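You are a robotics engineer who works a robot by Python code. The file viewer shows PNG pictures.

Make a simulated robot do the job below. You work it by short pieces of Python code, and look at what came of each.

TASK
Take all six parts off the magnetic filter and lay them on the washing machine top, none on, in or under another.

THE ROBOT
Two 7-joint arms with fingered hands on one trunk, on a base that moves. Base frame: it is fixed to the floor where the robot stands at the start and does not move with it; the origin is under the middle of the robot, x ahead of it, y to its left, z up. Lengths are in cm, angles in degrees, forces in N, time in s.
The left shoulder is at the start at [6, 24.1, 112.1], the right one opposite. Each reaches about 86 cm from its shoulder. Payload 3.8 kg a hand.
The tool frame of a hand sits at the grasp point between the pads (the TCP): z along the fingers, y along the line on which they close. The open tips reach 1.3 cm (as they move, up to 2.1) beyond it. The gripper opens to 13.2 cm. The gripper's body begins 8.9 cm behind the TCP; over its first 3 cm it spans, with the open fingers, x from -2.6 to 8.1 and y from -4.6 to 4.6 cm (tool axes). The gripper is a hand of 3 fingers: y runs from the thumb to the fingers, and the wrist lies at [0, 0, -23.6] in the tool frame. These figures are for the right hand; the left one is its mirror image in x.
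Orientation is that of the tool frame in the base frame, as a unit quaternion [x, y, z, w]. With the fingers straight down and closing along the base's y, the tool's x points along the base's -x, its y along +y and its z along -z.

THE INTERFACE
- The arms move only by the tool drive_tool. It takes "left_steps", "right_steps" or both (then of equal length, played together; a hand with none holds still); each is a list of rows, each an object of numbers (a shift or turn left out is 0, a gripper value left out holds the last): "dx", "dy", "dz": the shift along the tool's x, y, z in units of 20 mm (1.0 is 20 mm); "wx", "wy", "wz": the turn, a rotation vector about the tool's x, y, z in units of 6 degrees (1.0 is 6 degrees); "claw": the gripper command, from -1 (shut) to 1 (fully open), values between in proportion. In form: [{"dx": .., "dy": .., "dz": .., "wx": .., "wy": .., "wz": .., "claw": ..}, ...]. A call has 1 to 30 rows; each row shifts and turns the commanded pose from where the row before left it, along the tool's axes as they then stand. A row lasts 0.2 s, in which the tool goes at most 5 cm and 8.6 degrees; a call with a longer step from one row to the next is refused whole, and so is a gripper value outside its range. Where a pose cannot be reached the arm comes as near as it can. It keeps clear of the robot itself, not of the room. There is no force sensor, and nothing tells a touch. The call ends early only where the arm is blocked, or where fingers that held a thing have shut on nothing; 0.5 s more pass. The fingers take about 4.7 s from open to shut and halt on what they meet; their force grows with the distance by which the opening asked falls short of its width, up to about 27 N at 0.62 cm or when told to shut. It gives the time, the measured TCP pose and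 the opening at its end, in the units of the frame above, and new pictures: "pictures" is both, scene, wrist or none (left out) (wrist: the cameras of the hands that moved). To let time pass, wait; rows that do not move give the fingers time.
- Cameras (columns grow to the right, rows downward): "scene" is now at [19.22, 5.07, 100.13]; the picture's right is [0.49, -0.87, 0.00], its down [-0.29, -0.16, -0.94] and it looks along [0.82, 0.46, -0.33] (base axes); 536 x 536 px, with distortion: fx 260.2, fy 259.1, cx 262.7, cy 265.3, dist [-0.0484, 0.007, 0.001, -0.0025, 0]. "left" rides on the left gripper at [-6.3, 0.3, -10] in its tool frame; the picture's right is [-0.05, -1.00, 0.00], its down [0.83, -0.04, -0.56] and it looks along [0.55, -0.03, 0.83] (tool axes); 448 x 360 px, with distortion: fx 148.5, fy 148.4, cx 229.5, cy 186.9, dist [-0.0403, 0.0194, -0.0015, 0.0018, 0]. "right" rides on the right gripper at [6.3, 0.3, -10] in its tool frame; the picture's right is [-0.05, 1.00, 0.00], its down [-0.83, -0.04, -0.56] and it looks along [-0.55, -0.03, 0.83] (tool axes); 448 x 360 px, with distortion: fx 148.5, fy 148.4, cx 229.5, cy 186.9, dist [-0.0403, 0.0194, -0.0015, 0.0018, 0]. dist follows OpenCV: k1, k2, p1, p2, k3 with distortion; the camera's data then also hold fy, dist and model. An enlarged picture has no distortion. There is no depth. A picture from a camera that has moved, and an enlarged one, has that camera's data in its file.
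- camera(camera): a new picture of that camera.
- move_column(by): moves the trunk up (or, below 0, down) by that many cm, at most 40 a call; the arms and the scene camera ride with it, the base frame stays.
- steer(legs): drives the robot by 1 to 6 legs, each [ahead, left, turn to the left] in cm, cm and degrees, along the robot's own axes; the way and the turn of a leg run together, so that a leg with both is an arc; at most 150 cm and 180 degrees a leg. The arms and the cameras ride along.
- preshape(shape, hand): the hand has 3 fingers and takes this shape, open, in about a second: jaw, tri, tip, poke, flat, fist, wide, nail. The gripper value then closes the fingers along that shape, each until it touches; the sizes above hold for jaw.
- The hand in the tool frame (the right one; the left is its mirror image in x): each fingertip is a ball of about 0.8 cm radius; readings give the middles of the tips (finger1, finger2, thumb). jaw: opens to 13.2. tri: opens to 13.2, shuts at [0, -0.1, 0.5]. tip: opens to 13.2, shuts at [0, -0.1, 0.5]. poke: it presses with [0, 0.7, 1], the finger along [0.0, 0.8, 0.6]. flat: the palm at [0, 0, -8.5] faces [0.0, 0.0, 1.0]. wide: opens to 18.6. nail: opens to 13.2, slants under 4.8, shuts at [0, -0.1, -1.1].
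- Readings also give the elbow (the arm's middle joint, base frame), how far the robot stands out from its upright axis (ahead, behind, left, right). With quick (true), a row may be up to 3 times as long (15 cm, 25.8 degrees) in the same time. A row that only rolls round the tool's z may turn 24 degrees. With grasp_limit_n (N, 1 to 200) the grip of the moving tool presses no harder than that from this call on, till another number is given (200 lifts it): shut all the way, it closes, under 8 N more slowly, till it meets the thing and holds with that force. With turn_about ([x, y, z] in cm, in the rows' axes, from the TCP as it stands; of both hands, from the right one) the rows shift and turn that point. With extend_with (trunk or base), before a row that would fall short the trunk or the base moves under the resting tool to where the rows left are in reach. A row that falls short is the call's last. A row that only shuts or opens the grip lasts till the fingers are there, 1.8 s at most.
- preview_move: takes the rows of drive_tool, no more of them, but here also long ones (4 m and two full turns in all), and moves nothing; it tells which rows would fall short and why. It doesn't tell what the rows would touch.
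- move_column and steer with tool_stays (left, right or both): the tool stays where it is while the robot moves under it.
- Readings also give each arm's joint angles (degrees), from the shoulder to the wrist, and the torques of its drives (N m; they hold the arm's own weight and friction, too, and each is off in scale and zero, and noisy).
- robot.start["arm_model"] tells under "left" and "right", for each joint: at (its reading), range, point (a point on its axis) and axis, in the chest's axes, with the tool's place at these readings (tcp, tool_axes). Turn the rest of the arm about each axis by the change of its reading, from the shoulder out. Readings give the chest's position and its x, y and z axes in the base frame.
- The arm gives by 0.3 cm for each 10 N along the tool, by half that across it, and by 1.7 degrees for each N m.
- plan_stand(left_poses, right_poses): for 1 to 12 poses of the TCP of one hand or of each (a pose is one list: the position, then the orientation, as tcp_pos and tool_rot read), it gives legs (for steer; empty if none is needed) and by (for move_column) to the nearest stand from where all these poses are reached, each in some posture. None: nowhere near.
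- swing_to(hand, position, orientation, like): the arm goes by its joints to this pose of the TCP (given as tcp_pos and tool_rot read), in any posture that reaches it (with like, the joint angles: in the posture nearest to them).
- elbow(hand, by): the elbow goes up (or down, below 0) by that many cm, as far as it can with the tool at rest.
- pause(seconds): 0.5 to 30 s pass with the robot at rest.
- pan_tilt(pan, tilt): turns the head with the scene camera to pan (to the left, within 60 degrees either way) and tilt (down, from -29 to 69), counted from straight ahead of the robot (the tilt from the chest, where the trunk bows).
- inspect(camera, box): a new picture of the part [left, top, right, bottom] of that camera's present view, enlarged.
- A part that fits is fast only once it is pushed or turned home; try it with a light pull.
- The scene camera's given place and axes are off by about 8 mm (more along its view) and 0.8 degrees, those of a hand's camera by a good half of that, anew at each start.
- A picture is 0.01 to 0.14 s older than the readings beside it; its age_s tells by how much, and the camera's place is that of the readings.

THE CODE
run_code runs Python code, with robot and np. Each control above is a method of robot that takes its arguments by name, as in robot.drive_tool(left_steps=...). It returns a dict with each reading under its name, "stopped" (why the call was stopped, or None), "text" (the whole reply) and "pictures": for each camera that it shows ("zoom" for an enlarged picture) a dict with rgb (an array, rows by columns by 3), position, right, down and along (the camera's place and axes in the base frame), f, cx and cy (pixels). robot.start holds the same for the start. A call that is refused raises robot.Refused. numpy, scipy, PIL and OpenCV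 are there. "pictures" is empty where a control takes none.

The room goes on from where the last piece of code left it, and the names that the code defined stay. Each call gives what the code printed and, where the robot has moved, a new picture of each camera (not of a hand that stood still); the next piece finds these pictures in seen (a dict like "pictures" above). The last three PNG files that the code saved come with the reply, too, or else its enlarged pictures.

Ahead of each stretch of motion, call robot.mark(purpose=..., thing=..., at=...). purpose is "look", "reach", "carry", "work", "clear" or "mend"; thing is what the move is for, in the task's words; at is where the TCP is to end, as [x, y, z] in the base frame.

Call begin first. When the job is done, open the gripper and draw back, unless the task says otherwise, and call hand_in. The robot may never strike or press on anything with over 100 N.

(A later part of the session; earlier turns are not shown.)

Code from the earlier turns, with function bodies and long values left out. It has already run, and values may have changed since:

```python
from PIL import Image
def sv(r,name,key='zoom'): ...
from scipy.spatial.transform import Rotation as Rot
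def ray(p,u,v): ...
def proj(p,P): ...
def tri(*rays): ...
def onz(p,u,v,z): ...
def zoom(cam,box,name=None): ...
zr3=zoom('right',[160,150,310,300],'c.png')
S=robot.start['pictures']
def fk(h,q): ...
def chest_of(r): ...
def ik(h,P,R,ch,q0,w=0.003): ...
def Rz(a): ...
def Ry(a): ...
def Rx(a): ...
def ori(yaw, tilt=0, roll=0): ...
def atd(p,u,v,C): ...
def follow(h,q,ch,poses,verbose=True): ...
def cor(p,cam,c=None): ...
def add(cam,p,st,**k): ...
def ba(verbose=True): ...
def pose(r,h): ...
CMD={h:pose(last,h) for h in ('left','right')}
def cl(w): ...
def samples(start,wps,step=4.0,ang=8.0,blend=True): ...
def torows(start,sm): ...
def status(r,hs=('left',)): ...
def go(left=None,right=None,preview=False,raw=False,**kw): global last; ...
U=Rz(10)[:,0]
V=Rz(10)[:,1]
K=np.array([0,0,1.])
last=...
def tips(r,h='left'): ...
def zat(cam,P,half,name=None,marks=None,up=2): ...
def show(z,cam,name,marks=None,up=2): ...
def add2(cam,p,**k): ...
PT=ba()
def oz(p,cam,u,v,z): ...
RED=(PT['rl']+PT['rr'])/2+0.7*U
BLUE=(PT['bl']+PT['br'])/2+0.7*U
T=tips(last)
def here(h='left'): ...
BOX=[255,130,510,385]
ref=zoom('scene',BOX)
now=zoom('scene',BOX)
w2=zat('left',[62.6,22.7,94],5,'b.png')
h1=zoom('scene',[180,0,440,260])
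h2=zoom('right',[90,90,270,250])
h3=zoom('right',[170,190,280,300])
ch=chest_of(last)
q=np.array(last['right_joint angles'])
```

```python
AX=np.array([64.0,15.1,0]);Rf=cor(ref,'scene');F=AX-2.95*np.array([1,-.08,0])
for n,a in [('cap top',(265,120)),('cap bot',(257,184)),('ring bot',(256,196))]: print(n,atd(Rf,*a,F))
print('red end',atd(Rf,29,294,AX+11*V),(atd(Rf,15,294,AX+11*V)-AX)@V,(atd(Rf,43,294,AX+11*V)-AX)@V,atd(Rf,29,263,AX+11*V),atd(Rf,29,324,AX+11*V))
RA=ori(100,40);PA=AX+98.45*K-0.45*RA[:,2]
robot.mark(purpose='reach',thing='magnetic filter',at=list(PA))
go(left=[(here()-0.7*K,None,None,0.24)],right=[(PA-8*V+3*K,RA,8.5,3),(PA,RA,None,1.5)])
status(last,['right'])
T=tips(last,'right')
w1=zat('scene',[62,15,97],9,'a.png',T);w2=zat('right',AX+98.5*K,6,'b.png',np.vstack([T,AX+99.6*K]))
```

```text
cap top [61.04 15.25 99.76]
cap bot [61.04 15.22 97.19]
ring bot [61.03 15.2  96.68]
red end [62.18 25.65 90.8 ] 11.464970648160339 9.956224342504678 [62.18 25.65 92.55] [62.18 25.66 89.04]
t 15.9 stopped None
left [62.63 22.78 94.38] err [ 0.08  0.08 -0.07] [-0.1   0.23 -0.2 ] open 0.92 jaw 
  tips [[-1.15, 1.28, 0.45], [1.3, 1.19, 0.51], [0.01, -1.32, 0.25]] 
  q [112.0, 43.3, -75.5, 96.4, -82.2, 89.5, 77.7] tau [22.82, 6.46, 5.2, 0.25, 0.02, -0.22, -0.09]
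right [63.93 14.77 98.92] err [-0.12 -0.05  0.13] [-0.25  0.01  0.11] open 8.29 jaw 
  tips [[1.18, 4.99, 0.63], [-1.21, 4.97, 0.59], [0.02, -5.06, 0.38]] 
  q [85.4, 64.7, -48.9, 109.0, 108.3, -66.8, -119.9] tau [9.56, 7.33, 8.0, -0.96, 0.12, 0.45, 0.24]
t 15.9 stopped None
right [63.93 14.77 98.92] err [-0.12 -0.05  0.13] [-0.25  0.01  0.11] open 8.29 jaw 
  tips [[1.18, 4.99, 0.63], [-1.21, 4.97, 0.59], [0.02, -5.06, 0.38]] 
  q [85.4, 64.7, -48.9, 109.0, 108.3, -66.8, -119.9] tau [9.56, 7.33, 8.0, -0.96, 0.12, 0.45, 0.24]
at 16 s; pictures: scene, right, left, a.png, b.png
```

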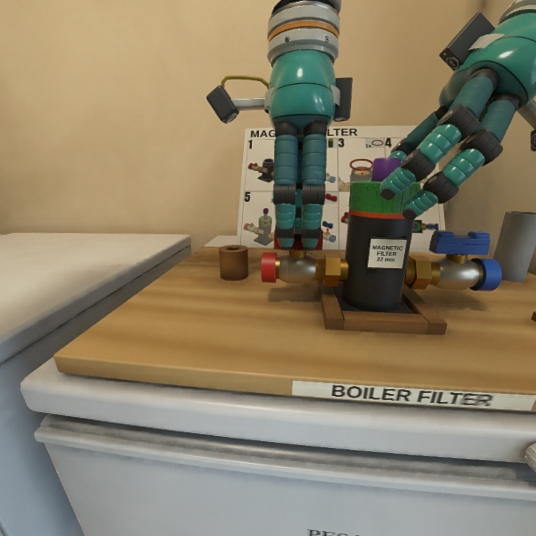

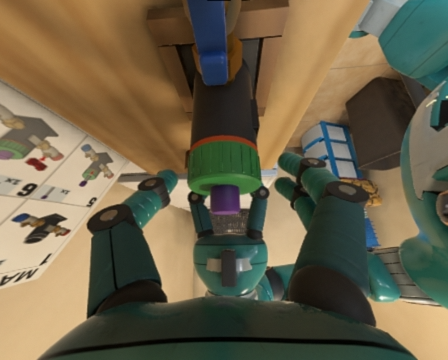

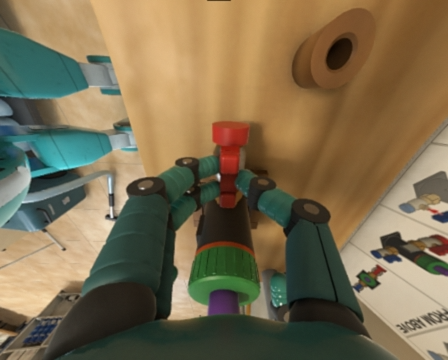

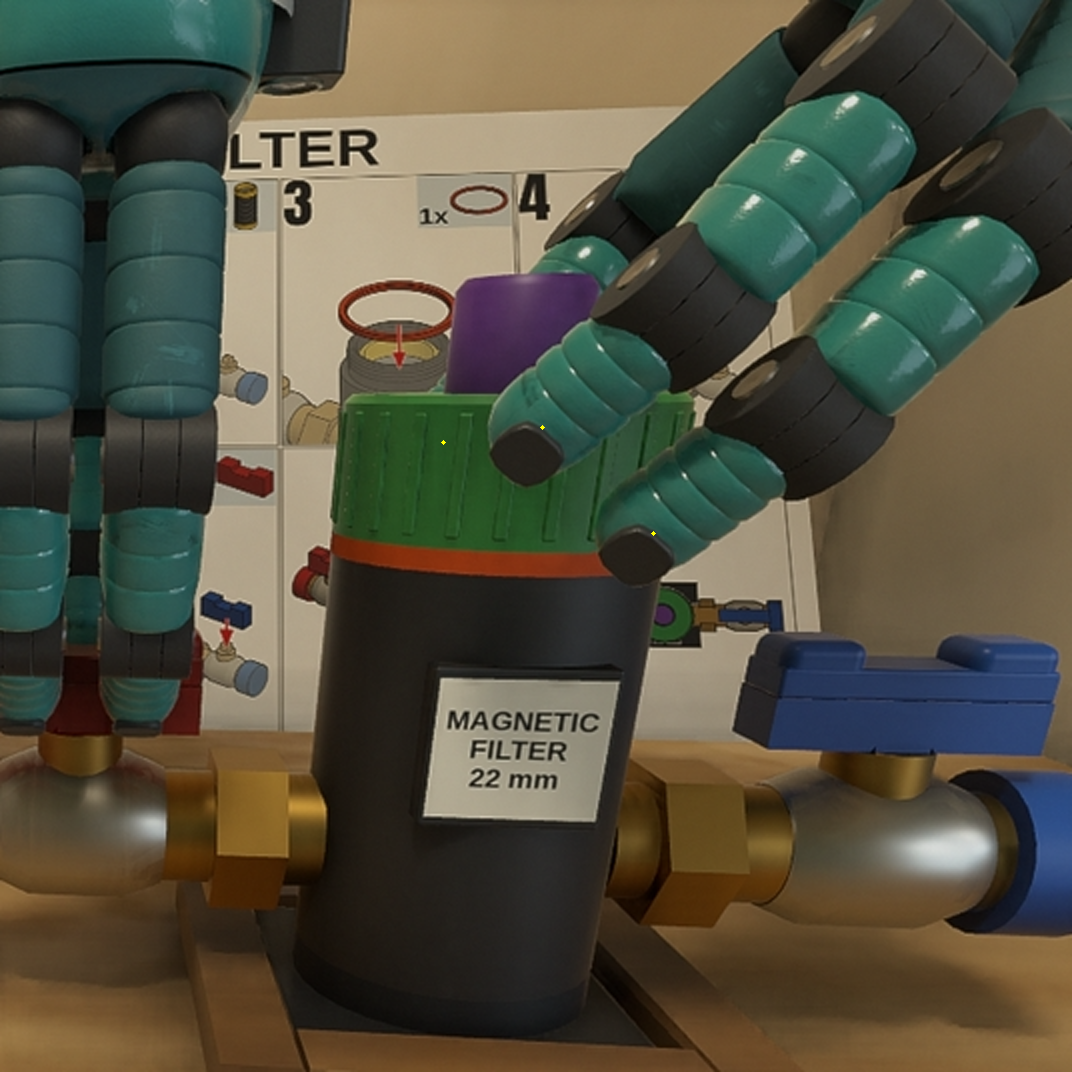

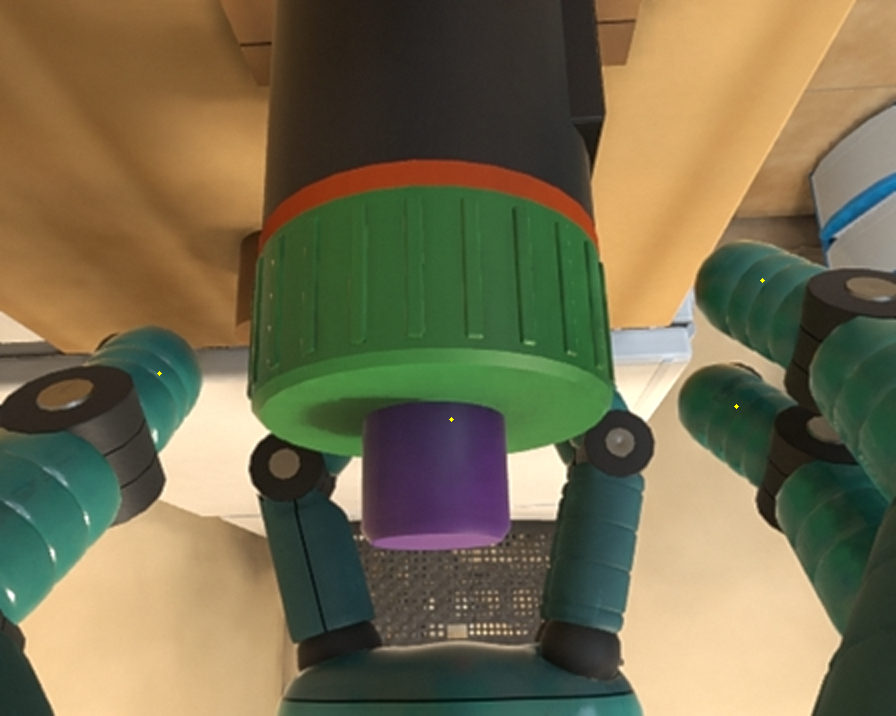

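```python
PA2=PA+0.2*U+0.15*V-0.25*K
go(right=[(PA2,None,6.6),(PA2,None,0)])
robot.mark(purpose='work',thing='red valve handle',at=[62.55,22.7,96])
go(left=[(here()+1.3*K,None,None,0.22)],right=[(PA2-0.15*K,None,None)])
now=zoom('scene',BOX);Image.fromarray(np.hstack([ref['rgb'],now['rgb']])).save('a.png')
w2=zat('left',[62.6,22.7,95],5,'b.png')
```

```text
t 18.4 stopped None
right [63.82 15.   98.59] err [-0.4   0.    0.05] [-0.25  0.05  0.47] open 5.07 jaw 
  tips [[1.21, 3.07, 0.48], [-1.25, 2.86, 0.57], [0.03, -3.81, 0.44]] 
  q [85.3, 64.2, -49.2, 108.7, 108.2, -66.9, -120.2] tau [9.9, 7.96, 8.58, -3.51, -1.1, 0.68, 0.27]
t 19.9 stopped None
left [62.55 22.68 95.8 ] err [ 0.   -0.02  0.05] [-0.25  0.06 -0.27] open 0.86 jaw 
  tips [[-1.19, 1.24, 0.54], [1.3, 1.19, 0.51], [0.03, -1.26, 0.44]] 
  q [113.9, 43.7, -75.8, 96.0, -80.4, 89.8, 77.4] tau [22.04, 6.96, 4.92, -0.08, 0.01, 0.11, -0.04]
right [63.82 15.02 98.57] err [-0.4   0.02  0.18] [-0.24  0.18  0.61] open 5.06 jaw 
  tips [[1.21, 3.07, 0.48], [-1.25, 2.86, 0.57], [0.03, -3.81, 0.44]] 
  q [85.2, 64.1, -49.1, 108.5, 108.2, -66.8, -120.4] tau [8.76, 8.31, 7.35, -3.27, -1.59, 0.51, 0.3]
at 20 s; pictures: scene, right, left, a.png, b.png
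```

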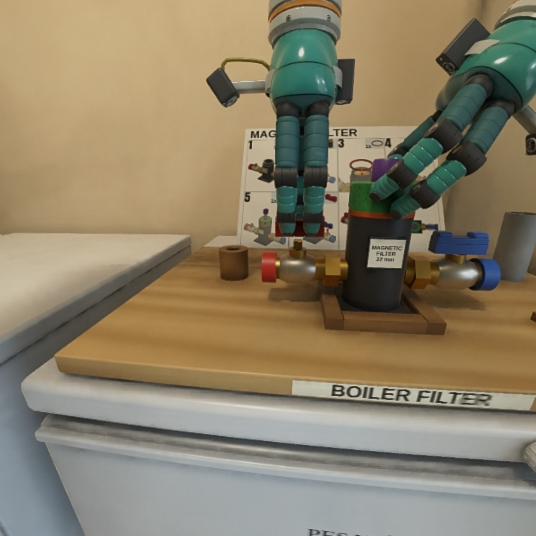

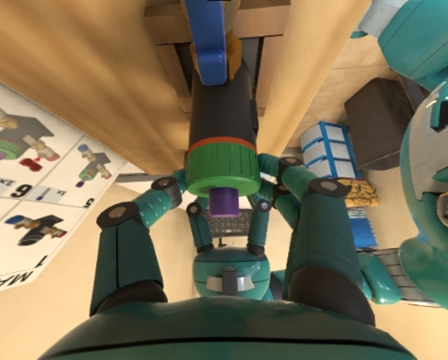

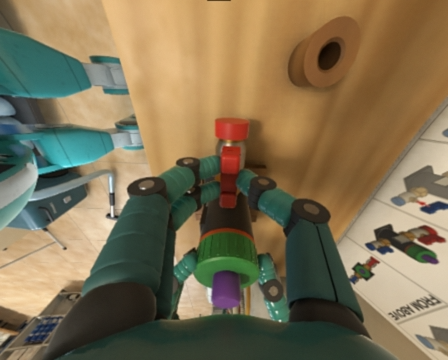

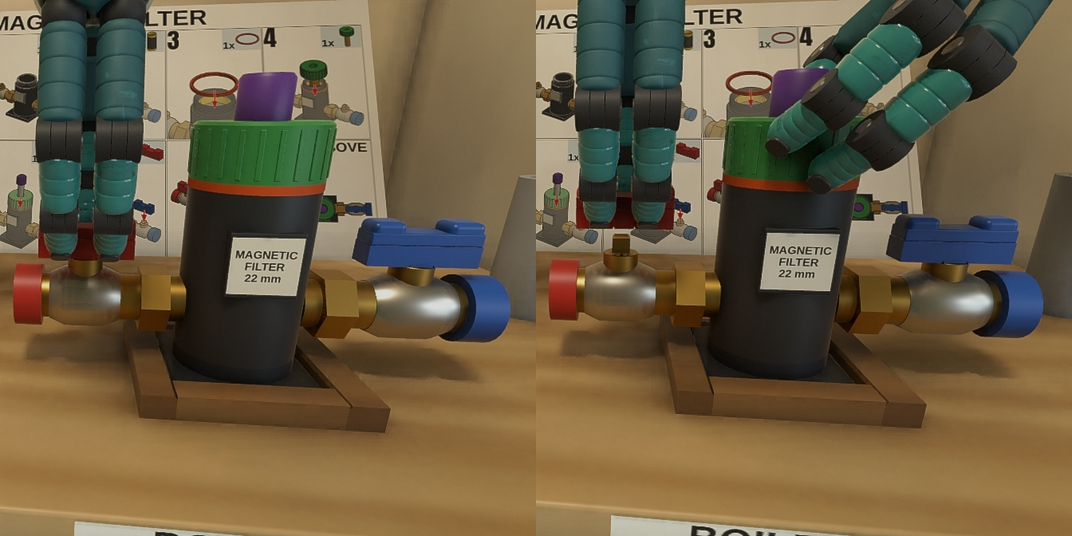

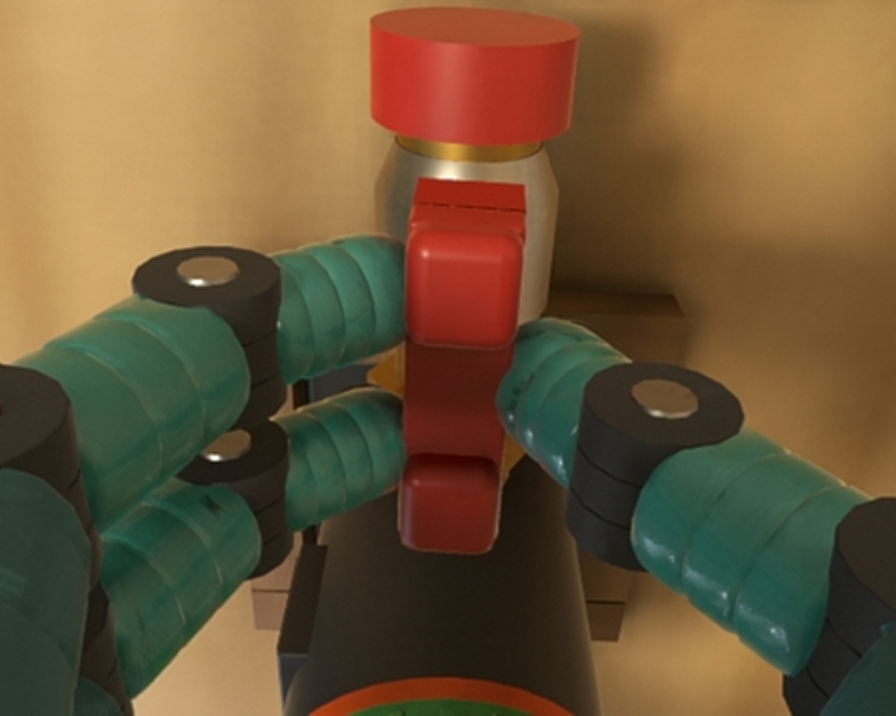

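```python
def spline(start,wps,step=4.0,ang=8.0,ease=(3,3)):
    """smooth path through waypoints (P,R,opening); opening applies from the previous waypoint on"""
    from scipy.interpolate import PchipInterpolator
    from scipy.spatial.transform import Slerp
    Ps=[start[0]];Rs=[start[1]]
    for w in wps: Ps.append(np.array(w[0],float));Rs.append(Rs[-1] if w[1] is None else w[1])
    Ps=np.array(Ps);Rr=Rot.from_matrix(np.array(Rs))
    seg=np.maximum(np.linalg.norm(np.diff(Ps,axis=0),axis=1)/step,np.degrees((Rr[1:]*Rr[:-1].inv()).magnitude())/ang)+1e-6
    t=np.r_[0,np.cumsum(seg)];fp=PchipInterpolator(t,Ps);fr=Slerp(t,Rr)
    tt=np.linspace(0,t[-1],600);rr=fr(tt)
    c=np.r_[0,np.cumsum(np.maximum(np.linalg.norm(np.diff(fp(tt),axis=0),axis=1)/step,np.degrees((rr[1:]*rr[:-1].inv()).magnitude())/ang))]
    N=1
    while True:
        i=np.arange(N);v=np.minimum(1,np.minimum((i+1)/ease[0],(N-i)/ease[1]))
        if v.sum()>=c[-1]: break
        N+=1
    ts=np.clip(np.interp(np.cumsum(v)/v.sum()*c[-1],c,tt),0,t[-1]);out=[]
    for s in ts:
        w=wps[min(np.searchsorted(t,s-1e-9)-1,len(wps)-1)]
        out.append([fp(s),fr(s).as_matrix(),None if w[2] is None else cl(w[2])])
    return out
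def sp(h,wps,**k): return spline(CMD[h],wps,**k)
def hold(h,w,n=1): return [[CMD[h][0],CMD[h][1],None if w is None else cl(w)] for _ in range(n)]
W0=np.array([42,48.5,0])
def wash(a,b,z): return W0+a*U+b*V+z*K
RB=ori(100,60);PB=AX-10.75*V+90.85*K-0.45*RB[:,2]
robot.mark(purpose='carry',thing='red valve handle',at=list(wash(27,8,86.2)))
L=sp('left',[(here()+3*K+3*V,None,None),(wash(26,0,95),ori(100),None),(wash(27,8,89.5),ori(100),None)])
Rr=hold('right',7.8,4)+sp('right',[(PA-6*V+0.7*K,ori(100,45),None),(PB+4*K-1*V,ori(100,56),5.5),(PB,RB,5.0)],step=2.2,ease=(2,2))
go(left=L,right=Rr,raw=True)
w1=zat('scene',here(),12,'a.png',tips(last));w2=zoom('left',[112,90,336,270]);show(w2,'left','b.png');w3=zat('right',PB,5,'c.png',np.vstack([tips(last,'right'),AX-11.5*V+90.85*K]))
```

```text
t 23.2 stopped None
left [67.16 61.1  89.48] err [-0.04  0.03 -0.02] [-0.1   0.24  0.23] open 0.86 jaw 
  tips [[-1.19, 1.24, 0.54], [1.3, 1.19, 0.51], [0.03, -1.26, 0.44]] 
  q [96.2, 72.3, -76.6, 69.9, -82.5, 84.5, 19.2] tau [20.88, 10.52, 4.6, 0.26, -0.09, 0.08, -0.05]
right [65.77  4.13 91.04] err [-0.16  0.   -0.03] [-0.09  0.23 -0.03] open 4.95 jaw 
  tips [[1.22, 3.27, 0.58], [-1.21, 3.32, 0.45], [0.09, -3.34, 0.39]] 
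  q [51.2, 71.5, -32.6, 100.5, 129.6, -60.7, -160.6] tau [7.55, 11.79, 8.25, 0.6, 0.67, 0.24, 0.27]
at 23 s; pictures: scene, right, left, a.png, b.png, c.png
```

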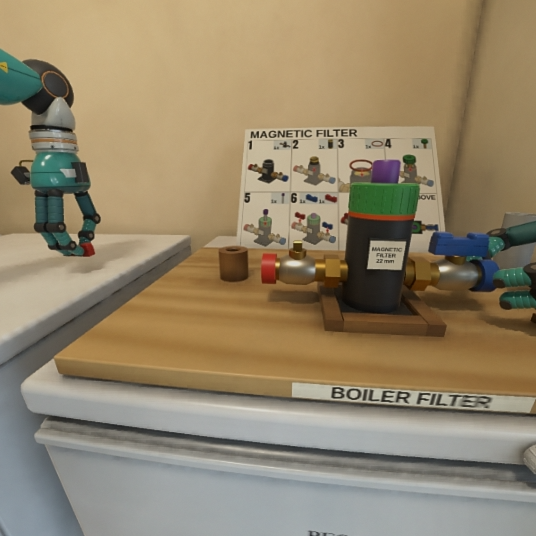

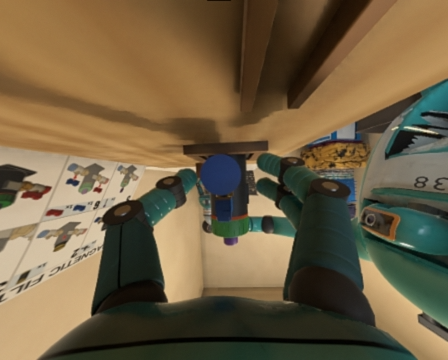

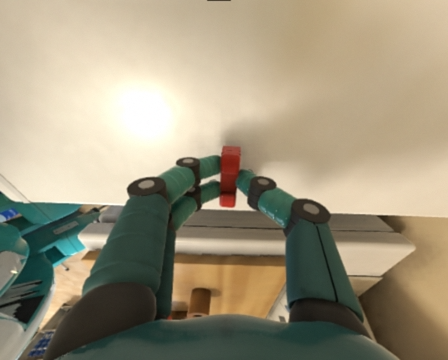

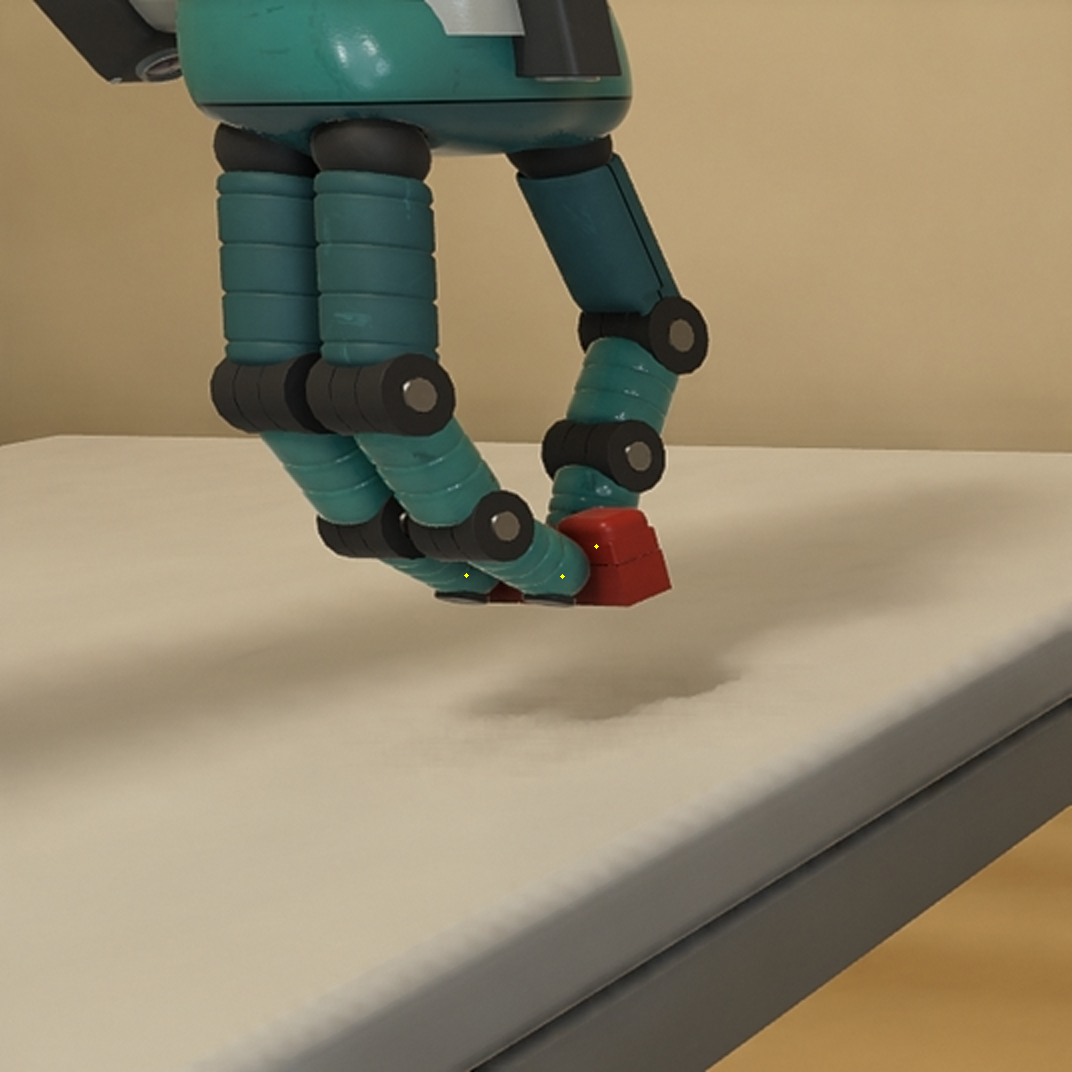

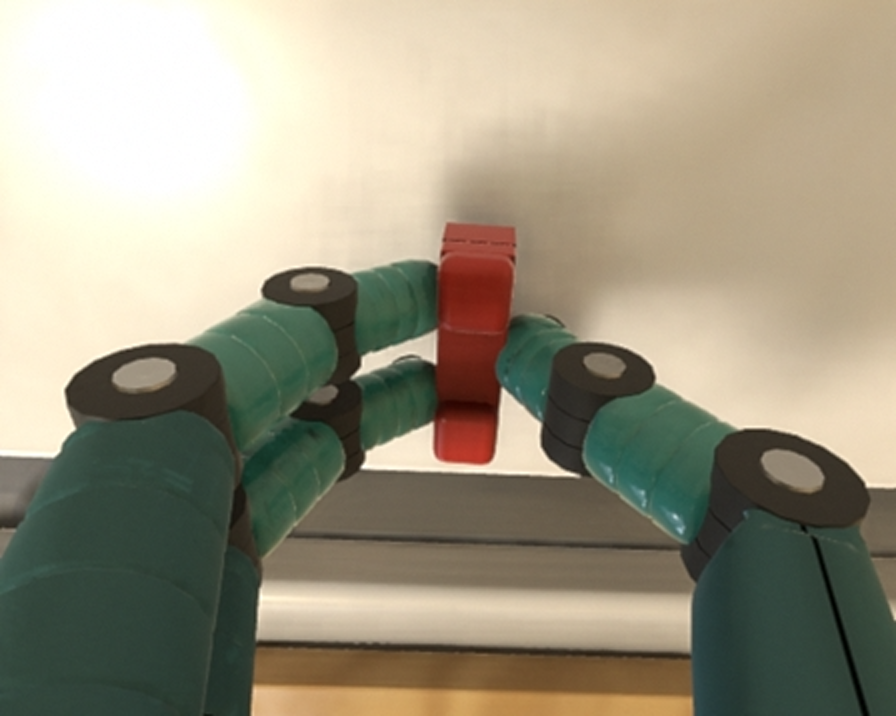

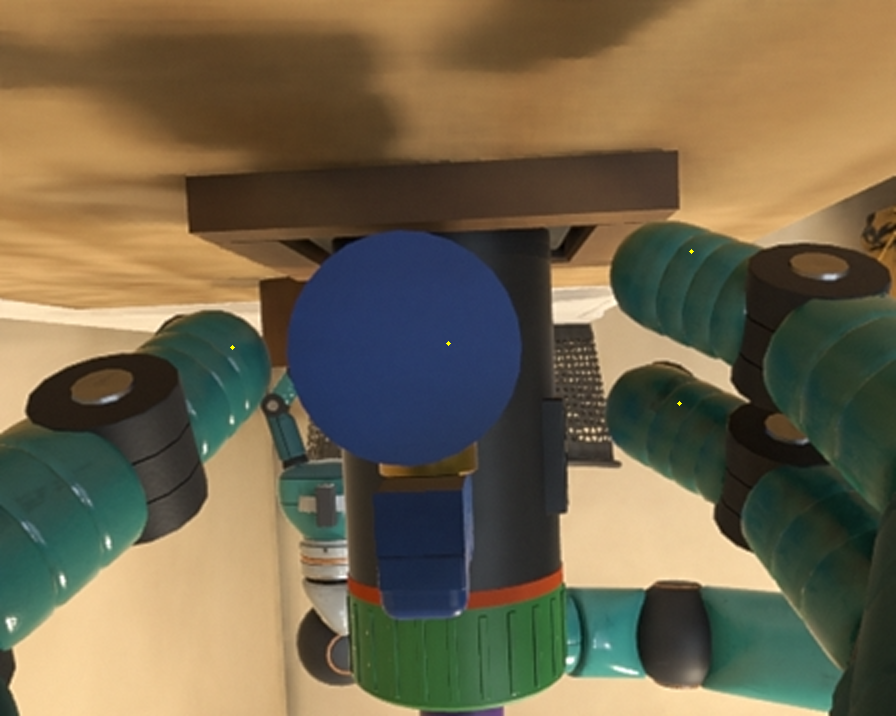

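```python
def ry(p,cam,u,v): return ray(cor(p,cam),(u+.5)/2-.5,(v+.5)/2-.5)
o,d1=ry(w2,'left',0,455);_,d2=ry(w2,'left',896,488);n=np.cross(d1,d2)
for q in [(250,1072),(1072,622),(190,1072),(1072,600)]:
    o2,d=ry(w1,'scene',*q);P=o2+d*((o-o2)@n)/(d@n);print(P,(P-W0)@V)
def onplane(r,P0,n): o,d=r;return o+d*((P0-o)@n)/(d@n)
def loc(P): return np.array([(P-AX)@U,(P-AX)@V,P[2]])
print('blue end',loc(onplane(ry(w3,'right',404,347),AX-11.5*V,V)),'handle end',loc(onplane(ry(w3,'right',421,557),AX-10.1*V,V)),'cap',loc(onplane(ry(w3,'right',457,620),AX,V)))
print([loc(t) for t in tips(last,'right')],[loc(onplane(ry(w3,'right',*q),t,V)) for q,t in zip([(670,277),(657,411),(218,362)],tips(last,'right'))])
w4=zat('scene',PB,5,'a.png',tips(last,'right'))
```

```text
[53.26 51.05 84.78] 0.5517871265382299
[77.71 55.66 84.8 ] 0.8487575217199808
[52.61 51.24 85.12] 0.8556375538132387
[78.41 56.18 85.23] 1.24470462132774
blue end [  0.6  -11.5   90.88] handle end [  0.59 -10.1   94.13] cap [ 0.37 -0.   98.17]
[array([ -3.44, -11.22,  89.71]), array([ -3.48, -10.11,  91.88]), array([  3.18, -10.82,  90.75])] [array([ -3.14, -11.22,  90.06]), array([ -3.14, -10.11,  91.99]), array([  3.39, -10.82,  90.97])]
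at 23 s; pictures: a.png
```

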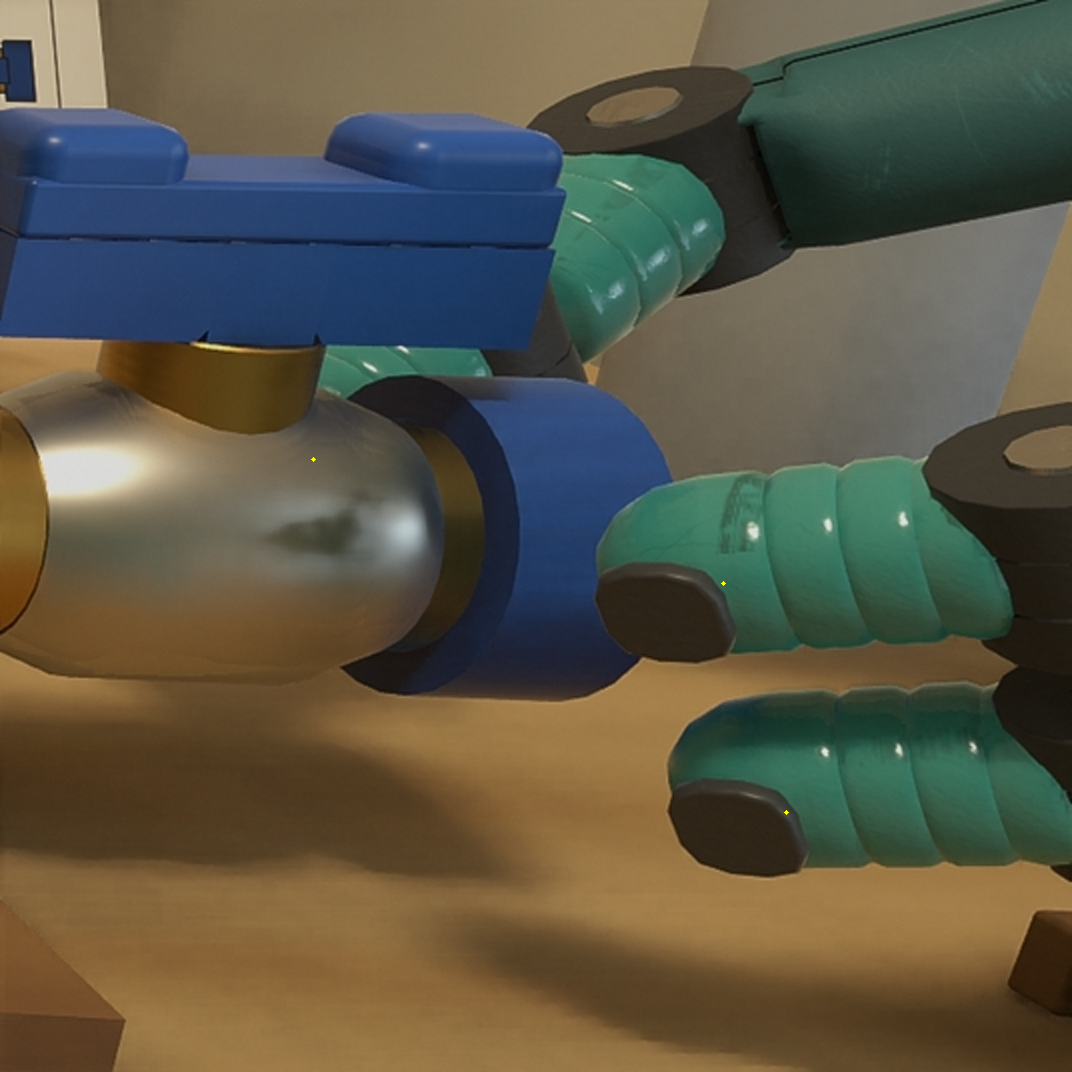

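```python
PB2=PB+0.45*U-0.05*K
go(left=[(wash(27,8,87.2),None,None,1.2),(wash(27,8,86.35),None,None,0.3)],right=[(PB2,None,4.2,0.25),(PB2,None,0)])
w1=zat('scene',here(),7,'a.png',tips(last));w3=zat('right',PB,5,'c.png',tips(last,'right'))
```

```text
t 24.6 stopped None
left [67.12 61.04 86.52] err [-0.08 -0.03  0.17] [-0.25  0.06  0.3 ] open 0.87 jaw 
  tips [[-1.19, 1.24, 0.54], [1.3, 1.19, 0.51], [0.03, -1.26, 0.44]] 
  q [93.4, 71.1, -76.9, 69.5, -83.3, 81.3, 19.3] tau [18.38, 9.54, 3.7, 0.22, -0.07, 0.15, -0.07]
right [66.26  4.15 91.01] err [-0.12 -0.06 -0.01] [-0.09  0.23 -0.03] open 3.02 jaw 
  tips [[1.26, 2.19, 0.39], [-1.18, 1.97, 0.42], [0.02, -2.16, 0.3]] 
  q [51.8, 70.8, -32.8, 99.4, 129.3, -61.2, -160.6] tau [7.58, 11.37, 7.87, -0.38, 0.4, 0.12, 0.29]
at 25 s; pictures: scene, right, left, a.png, c.png
```

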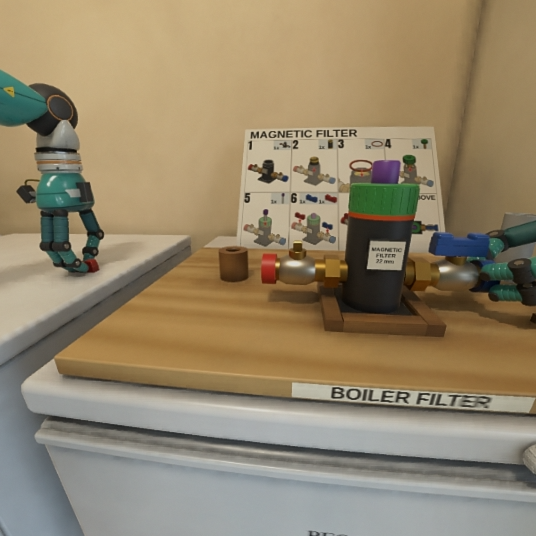

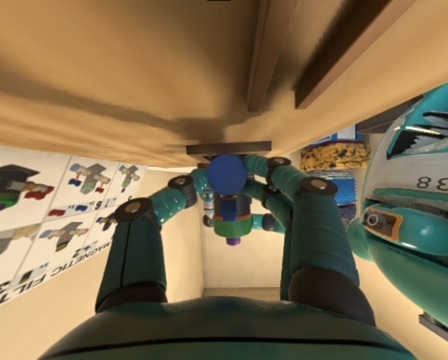

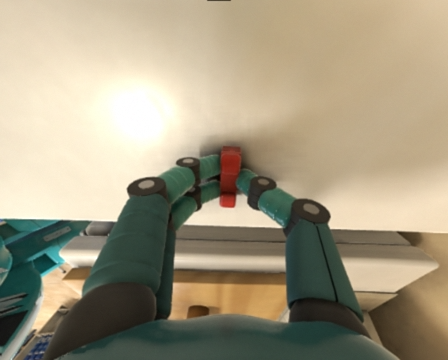

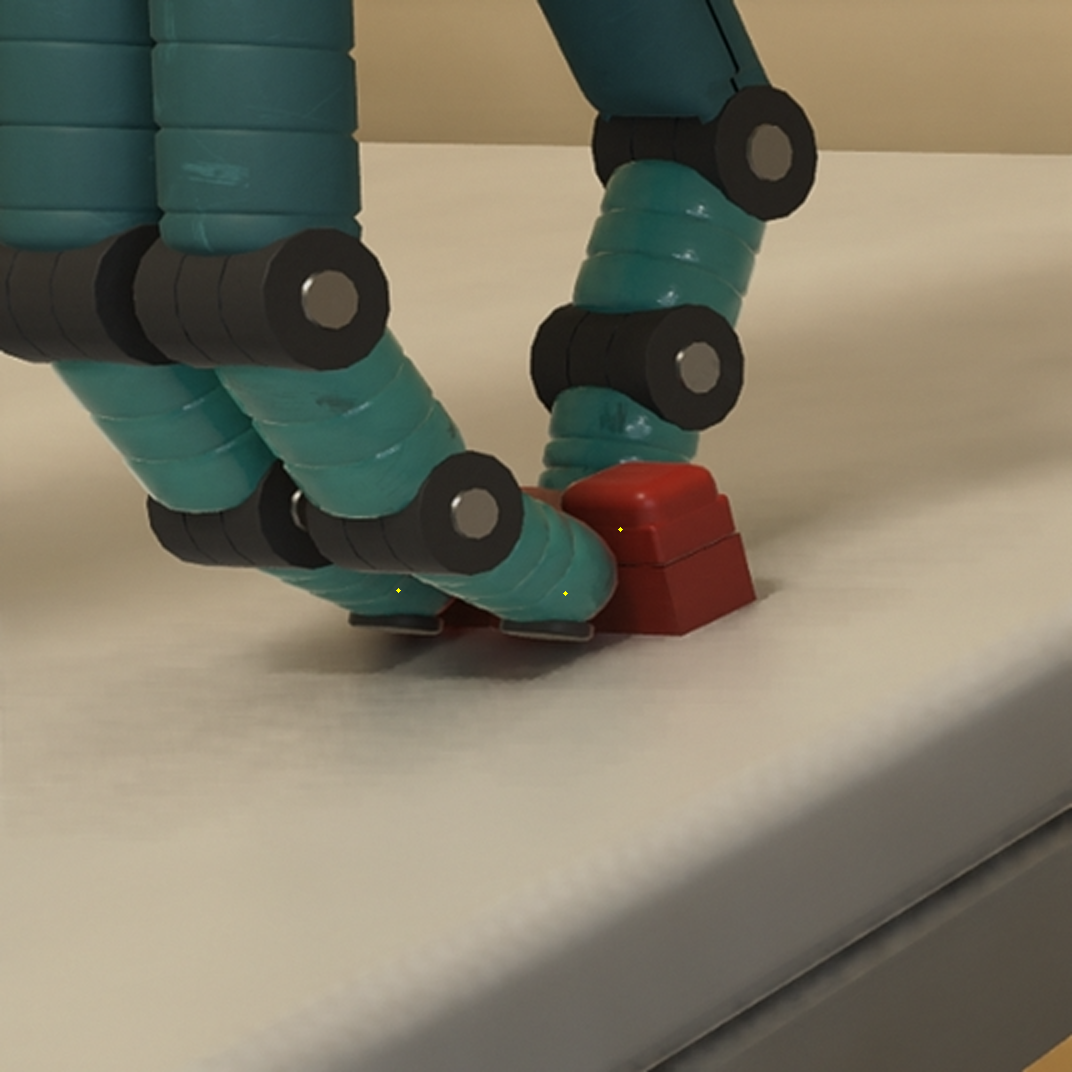

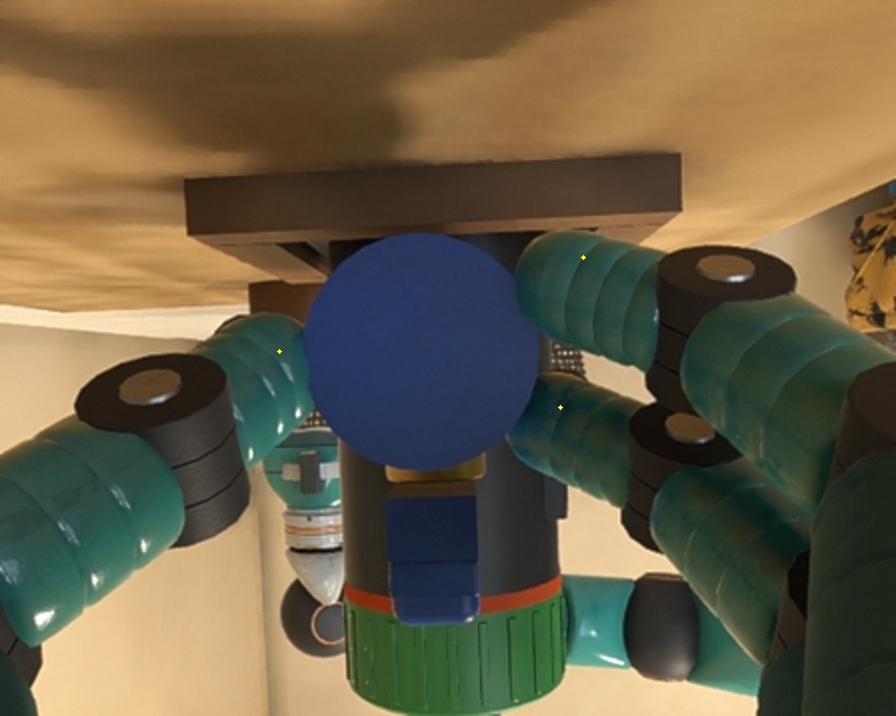

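```python
ZT=85.1
robot.mark(purpose='clear',thing='red valve handle',at=list(here()+4*K))
go(left=[(here(),None,3.3)])
BL=AX-7.65*V+0.35*U
robot.mark(purpose='reach',thing='blue valve handle',at=list(BL+94.35*K))
L=sp('left',[(here()+4*K,None,None),(AX+9*V+104.3*K,ori(101),None),(AX-4*V+104.5*K,ori(101.5),None),(BL+101.5*K,None,None),(BL+97.5*K,None,None)])
go(left=L,raw=True)
w1=zat('scene',here(),10,'a.png',tips(last));w2=zat('left',BL+95*K,5,'b.png',np.vstack([tips(last),BL+95.3*K]))
```

```text
t 26.1 stopped None
left [67.28 61.15 86.46] err [0.08 0.08 0.11] [-0.1   0.24  0.3 ] open 3.41 jaw 
  tips [[-1.19, 2.08, 0.46], [1.21, 2.1, 0.44], [-0.04, -2.6, 0.34]] 
  q [93.3, 71.2, -77.0, 69.6, -83.4, 81.3, 19.3] tau [19.5, 9.95, 4.11, 0.21, -0.02, 0.01, -0.06]
t 30.4 stopped None
left [65.71  7.52 97.57] err [ 0.04 -0.11  0.07] [ 0.09 -0.07 -0.05] open 3.47 jaw 
  tips [[-1.16, 2.5, 0.51], [1.2, 2.42, 0.5], [-0.05, -2.56, 0.45]] 
  q [122.4, 17.1, -76.9, 66.6, -78.9, 91.3, 77.2] tau [21.97, 9.53, 4.1, 0.03, -0.02, -0.03, -0.07]
at 30 s; pictures: scene, left, a.png, b.png
```

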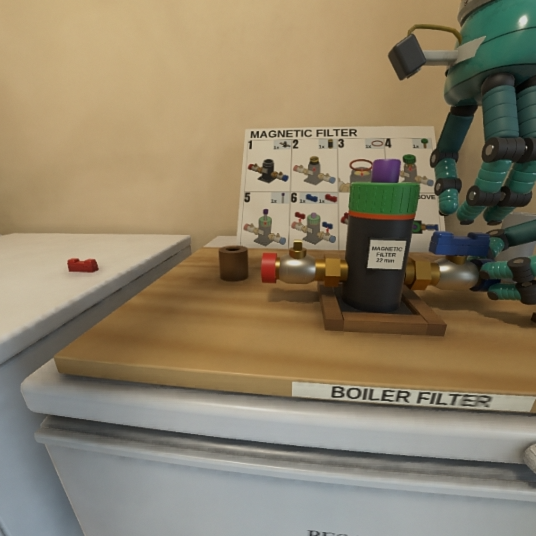

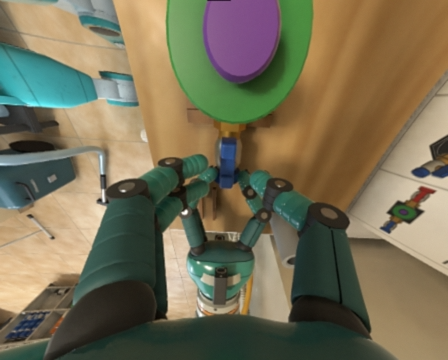

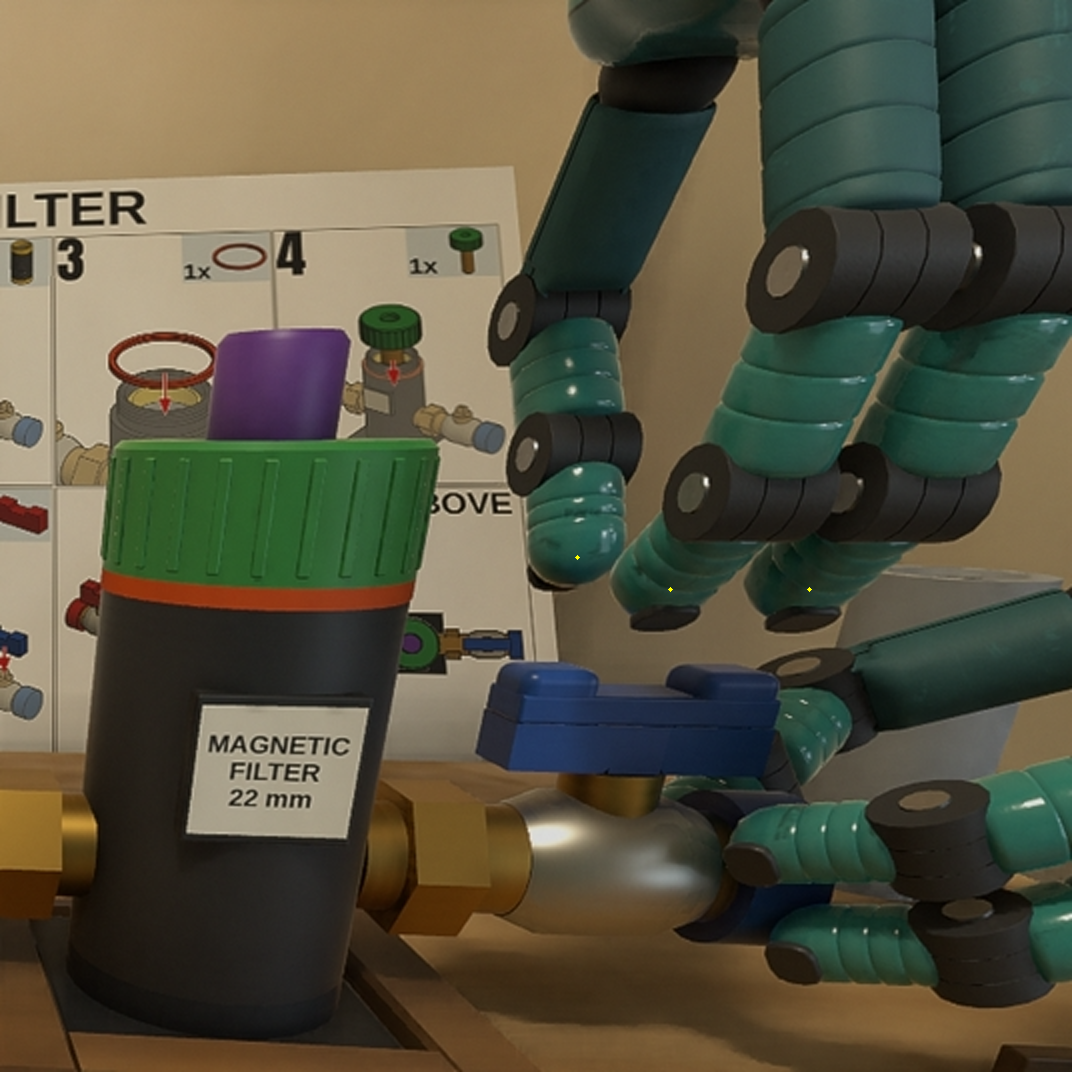

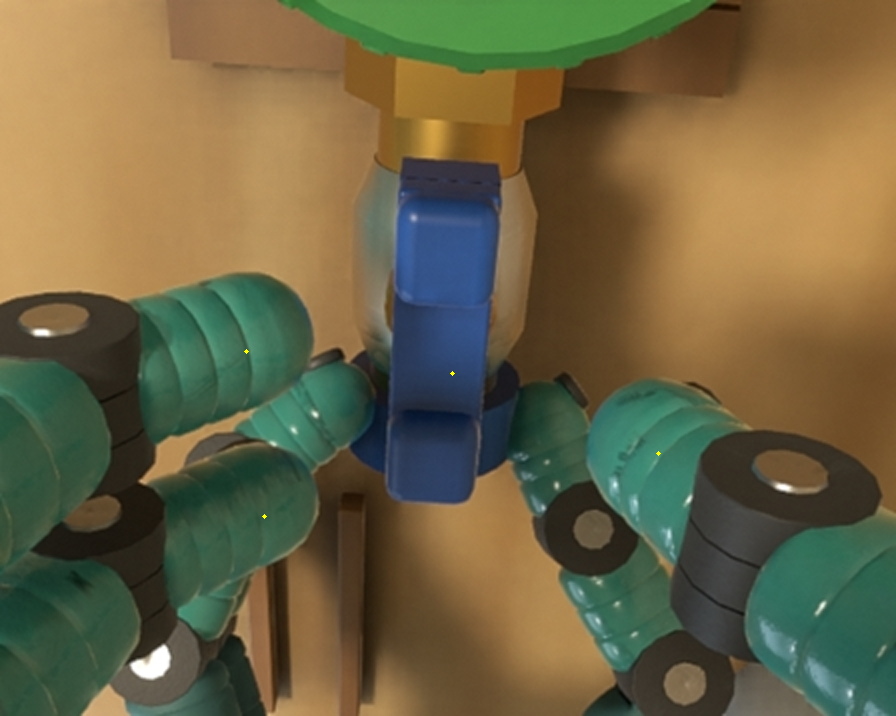

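```python
BL2=BL-0.17*U+0.1*V
go(left=[(BL2+94.3*K,None,2.8,1.1),(BL2+94.3*K,None,0)])
robot.mark(purpose='work',thing='blue valve handle',at=list(BL2+95.8*K))
go(left=[(here()+1.4*K,None,None,0.24)],right=[(here('right')-0.1*K,None,None)])
now=zoom('scene',BOX);Image.fromarray(np.hstack([ref['rgb'],now['rgb']])).save('a.png')
w3=zat('right',PB+2*K,5,'c.png')
```

```text
t 32.9 stopped None
left [65.5   7.69 94.22] err [ 0.01 -0.01 -0.08] [ 0.07  0.09 -0.05] open 1.1 jaw 
  tips [[-1.2, 1.13, 0.59], [1.17, 1.24, 0.51], [0.05, -1.32, 0.25]] 
  q [119.6, 16.7, -78.5, 68.3, -80.8, 88.5, 78.1] tau [22.66, 8.36, 4.46, -0.42, -0.17, 0.07, -0.12]
t 34.4 stopped None
left [65.45  7.66 95.64] err [-0.04 -0.04 -0.06] [ 0.    0.   -0.05] open 1.11 jaw 
  tips [[-1.2, 1.13, 0.59], [1.17, 1.24, 0.51], [-0.02, -1.21, 0.22]] 
  q [120.7, 17.0, -77.8, 68.1, -80.0, 89.6, 78.1] tau [23.03, 8.93, 4.35, -0.18, 0.04, 0.09, -0.1]
right [66.3   4.15 91.01] err [-0.08 -0.06  0.09] [0.15 0.03 0.03] open 2.77 jaw 
  tips [[1.14, 1.98, 0.35], [-1.18, 1.96, 0.55], [0.07, -2.22, 0.37]] 
  q [51.8, 70.8, -32.6, 99.3, 129.4, -61.4, -160.9] tau [6.23, 11.45, 6.97, -0.14, -0.07, 0.06, 0.31]
at 34 s; pictures: scene, left, a.png, c.png
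```

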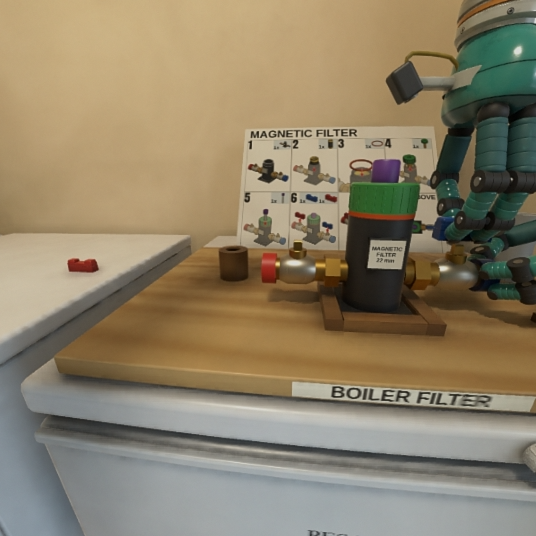

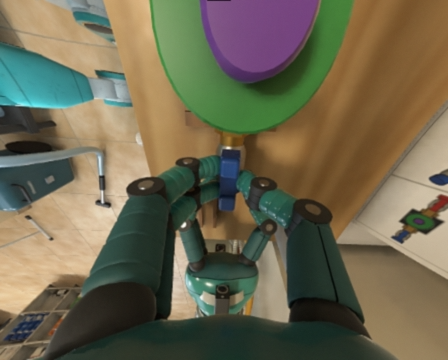

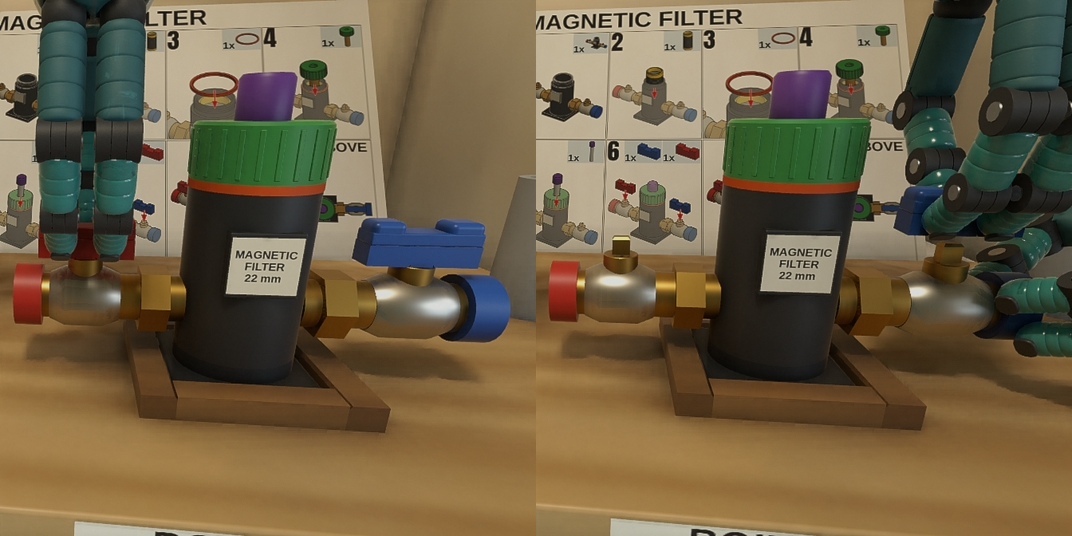

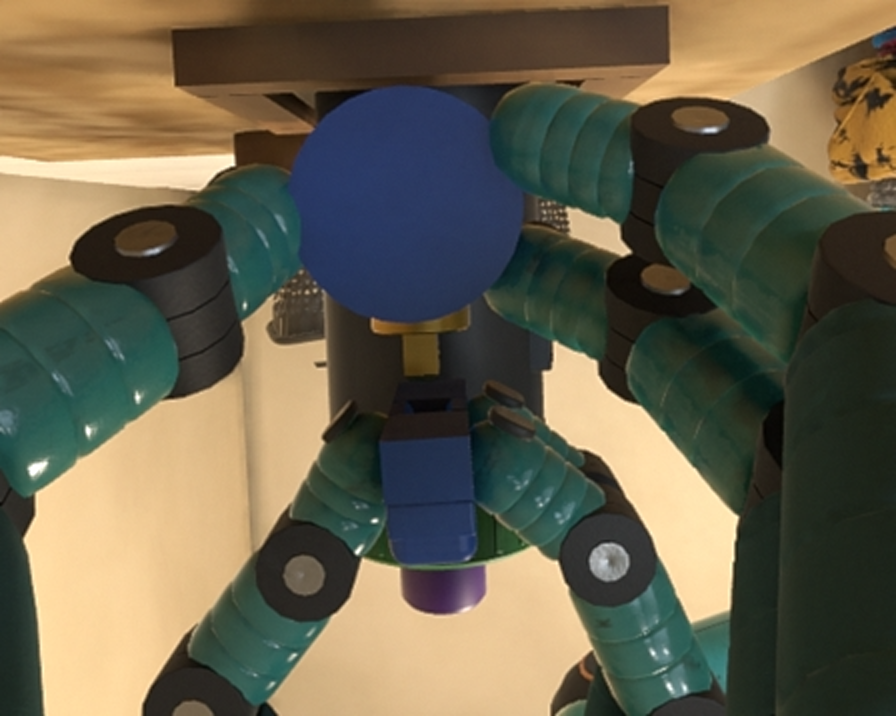

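```python
PBL=wash(26,17,ZT+1.35)
robot.mark(purpose='carry',thing='blue valve handle',at=list(PBL))
L=sp('left',[(BL2+101.5*K,None,None),(AX-4*V+104.5*K,None,None),(AX+9*V+104.3*K,None,None),(PBL-4*V+7*K,ori(100,4),None),(PBL+1.5*K,None,None)],ease=(3,2.5))
L+=samples(L[-1][:2],[(PBL+0.6*K,None,None),(PBL,None,None,0.3)])
go(left=L,raw=True)
w1=zat('scene',here(),7,'a.png',tips(last))
```

```text
t 39.5 stopped None
left [64.59 69.8  86.57] err [-0.06  0.04  0.12] [ 0.07 -0.03  0.31] open 1.11 jaw 
  tips [[-1.2, 1.13, 0.59], [1.17, 1.24, 0.51], [-0.02, -1.33, 0.27]] 
  q [91.3, 75.5, -77.1, 63.6, -85.3, 81.3, 9.2] tau [17.8, 10.82, 4.04, -0.15, -0.02, -0.04, -0.1]
at 39 s; pictures: scene, left, a.png
```

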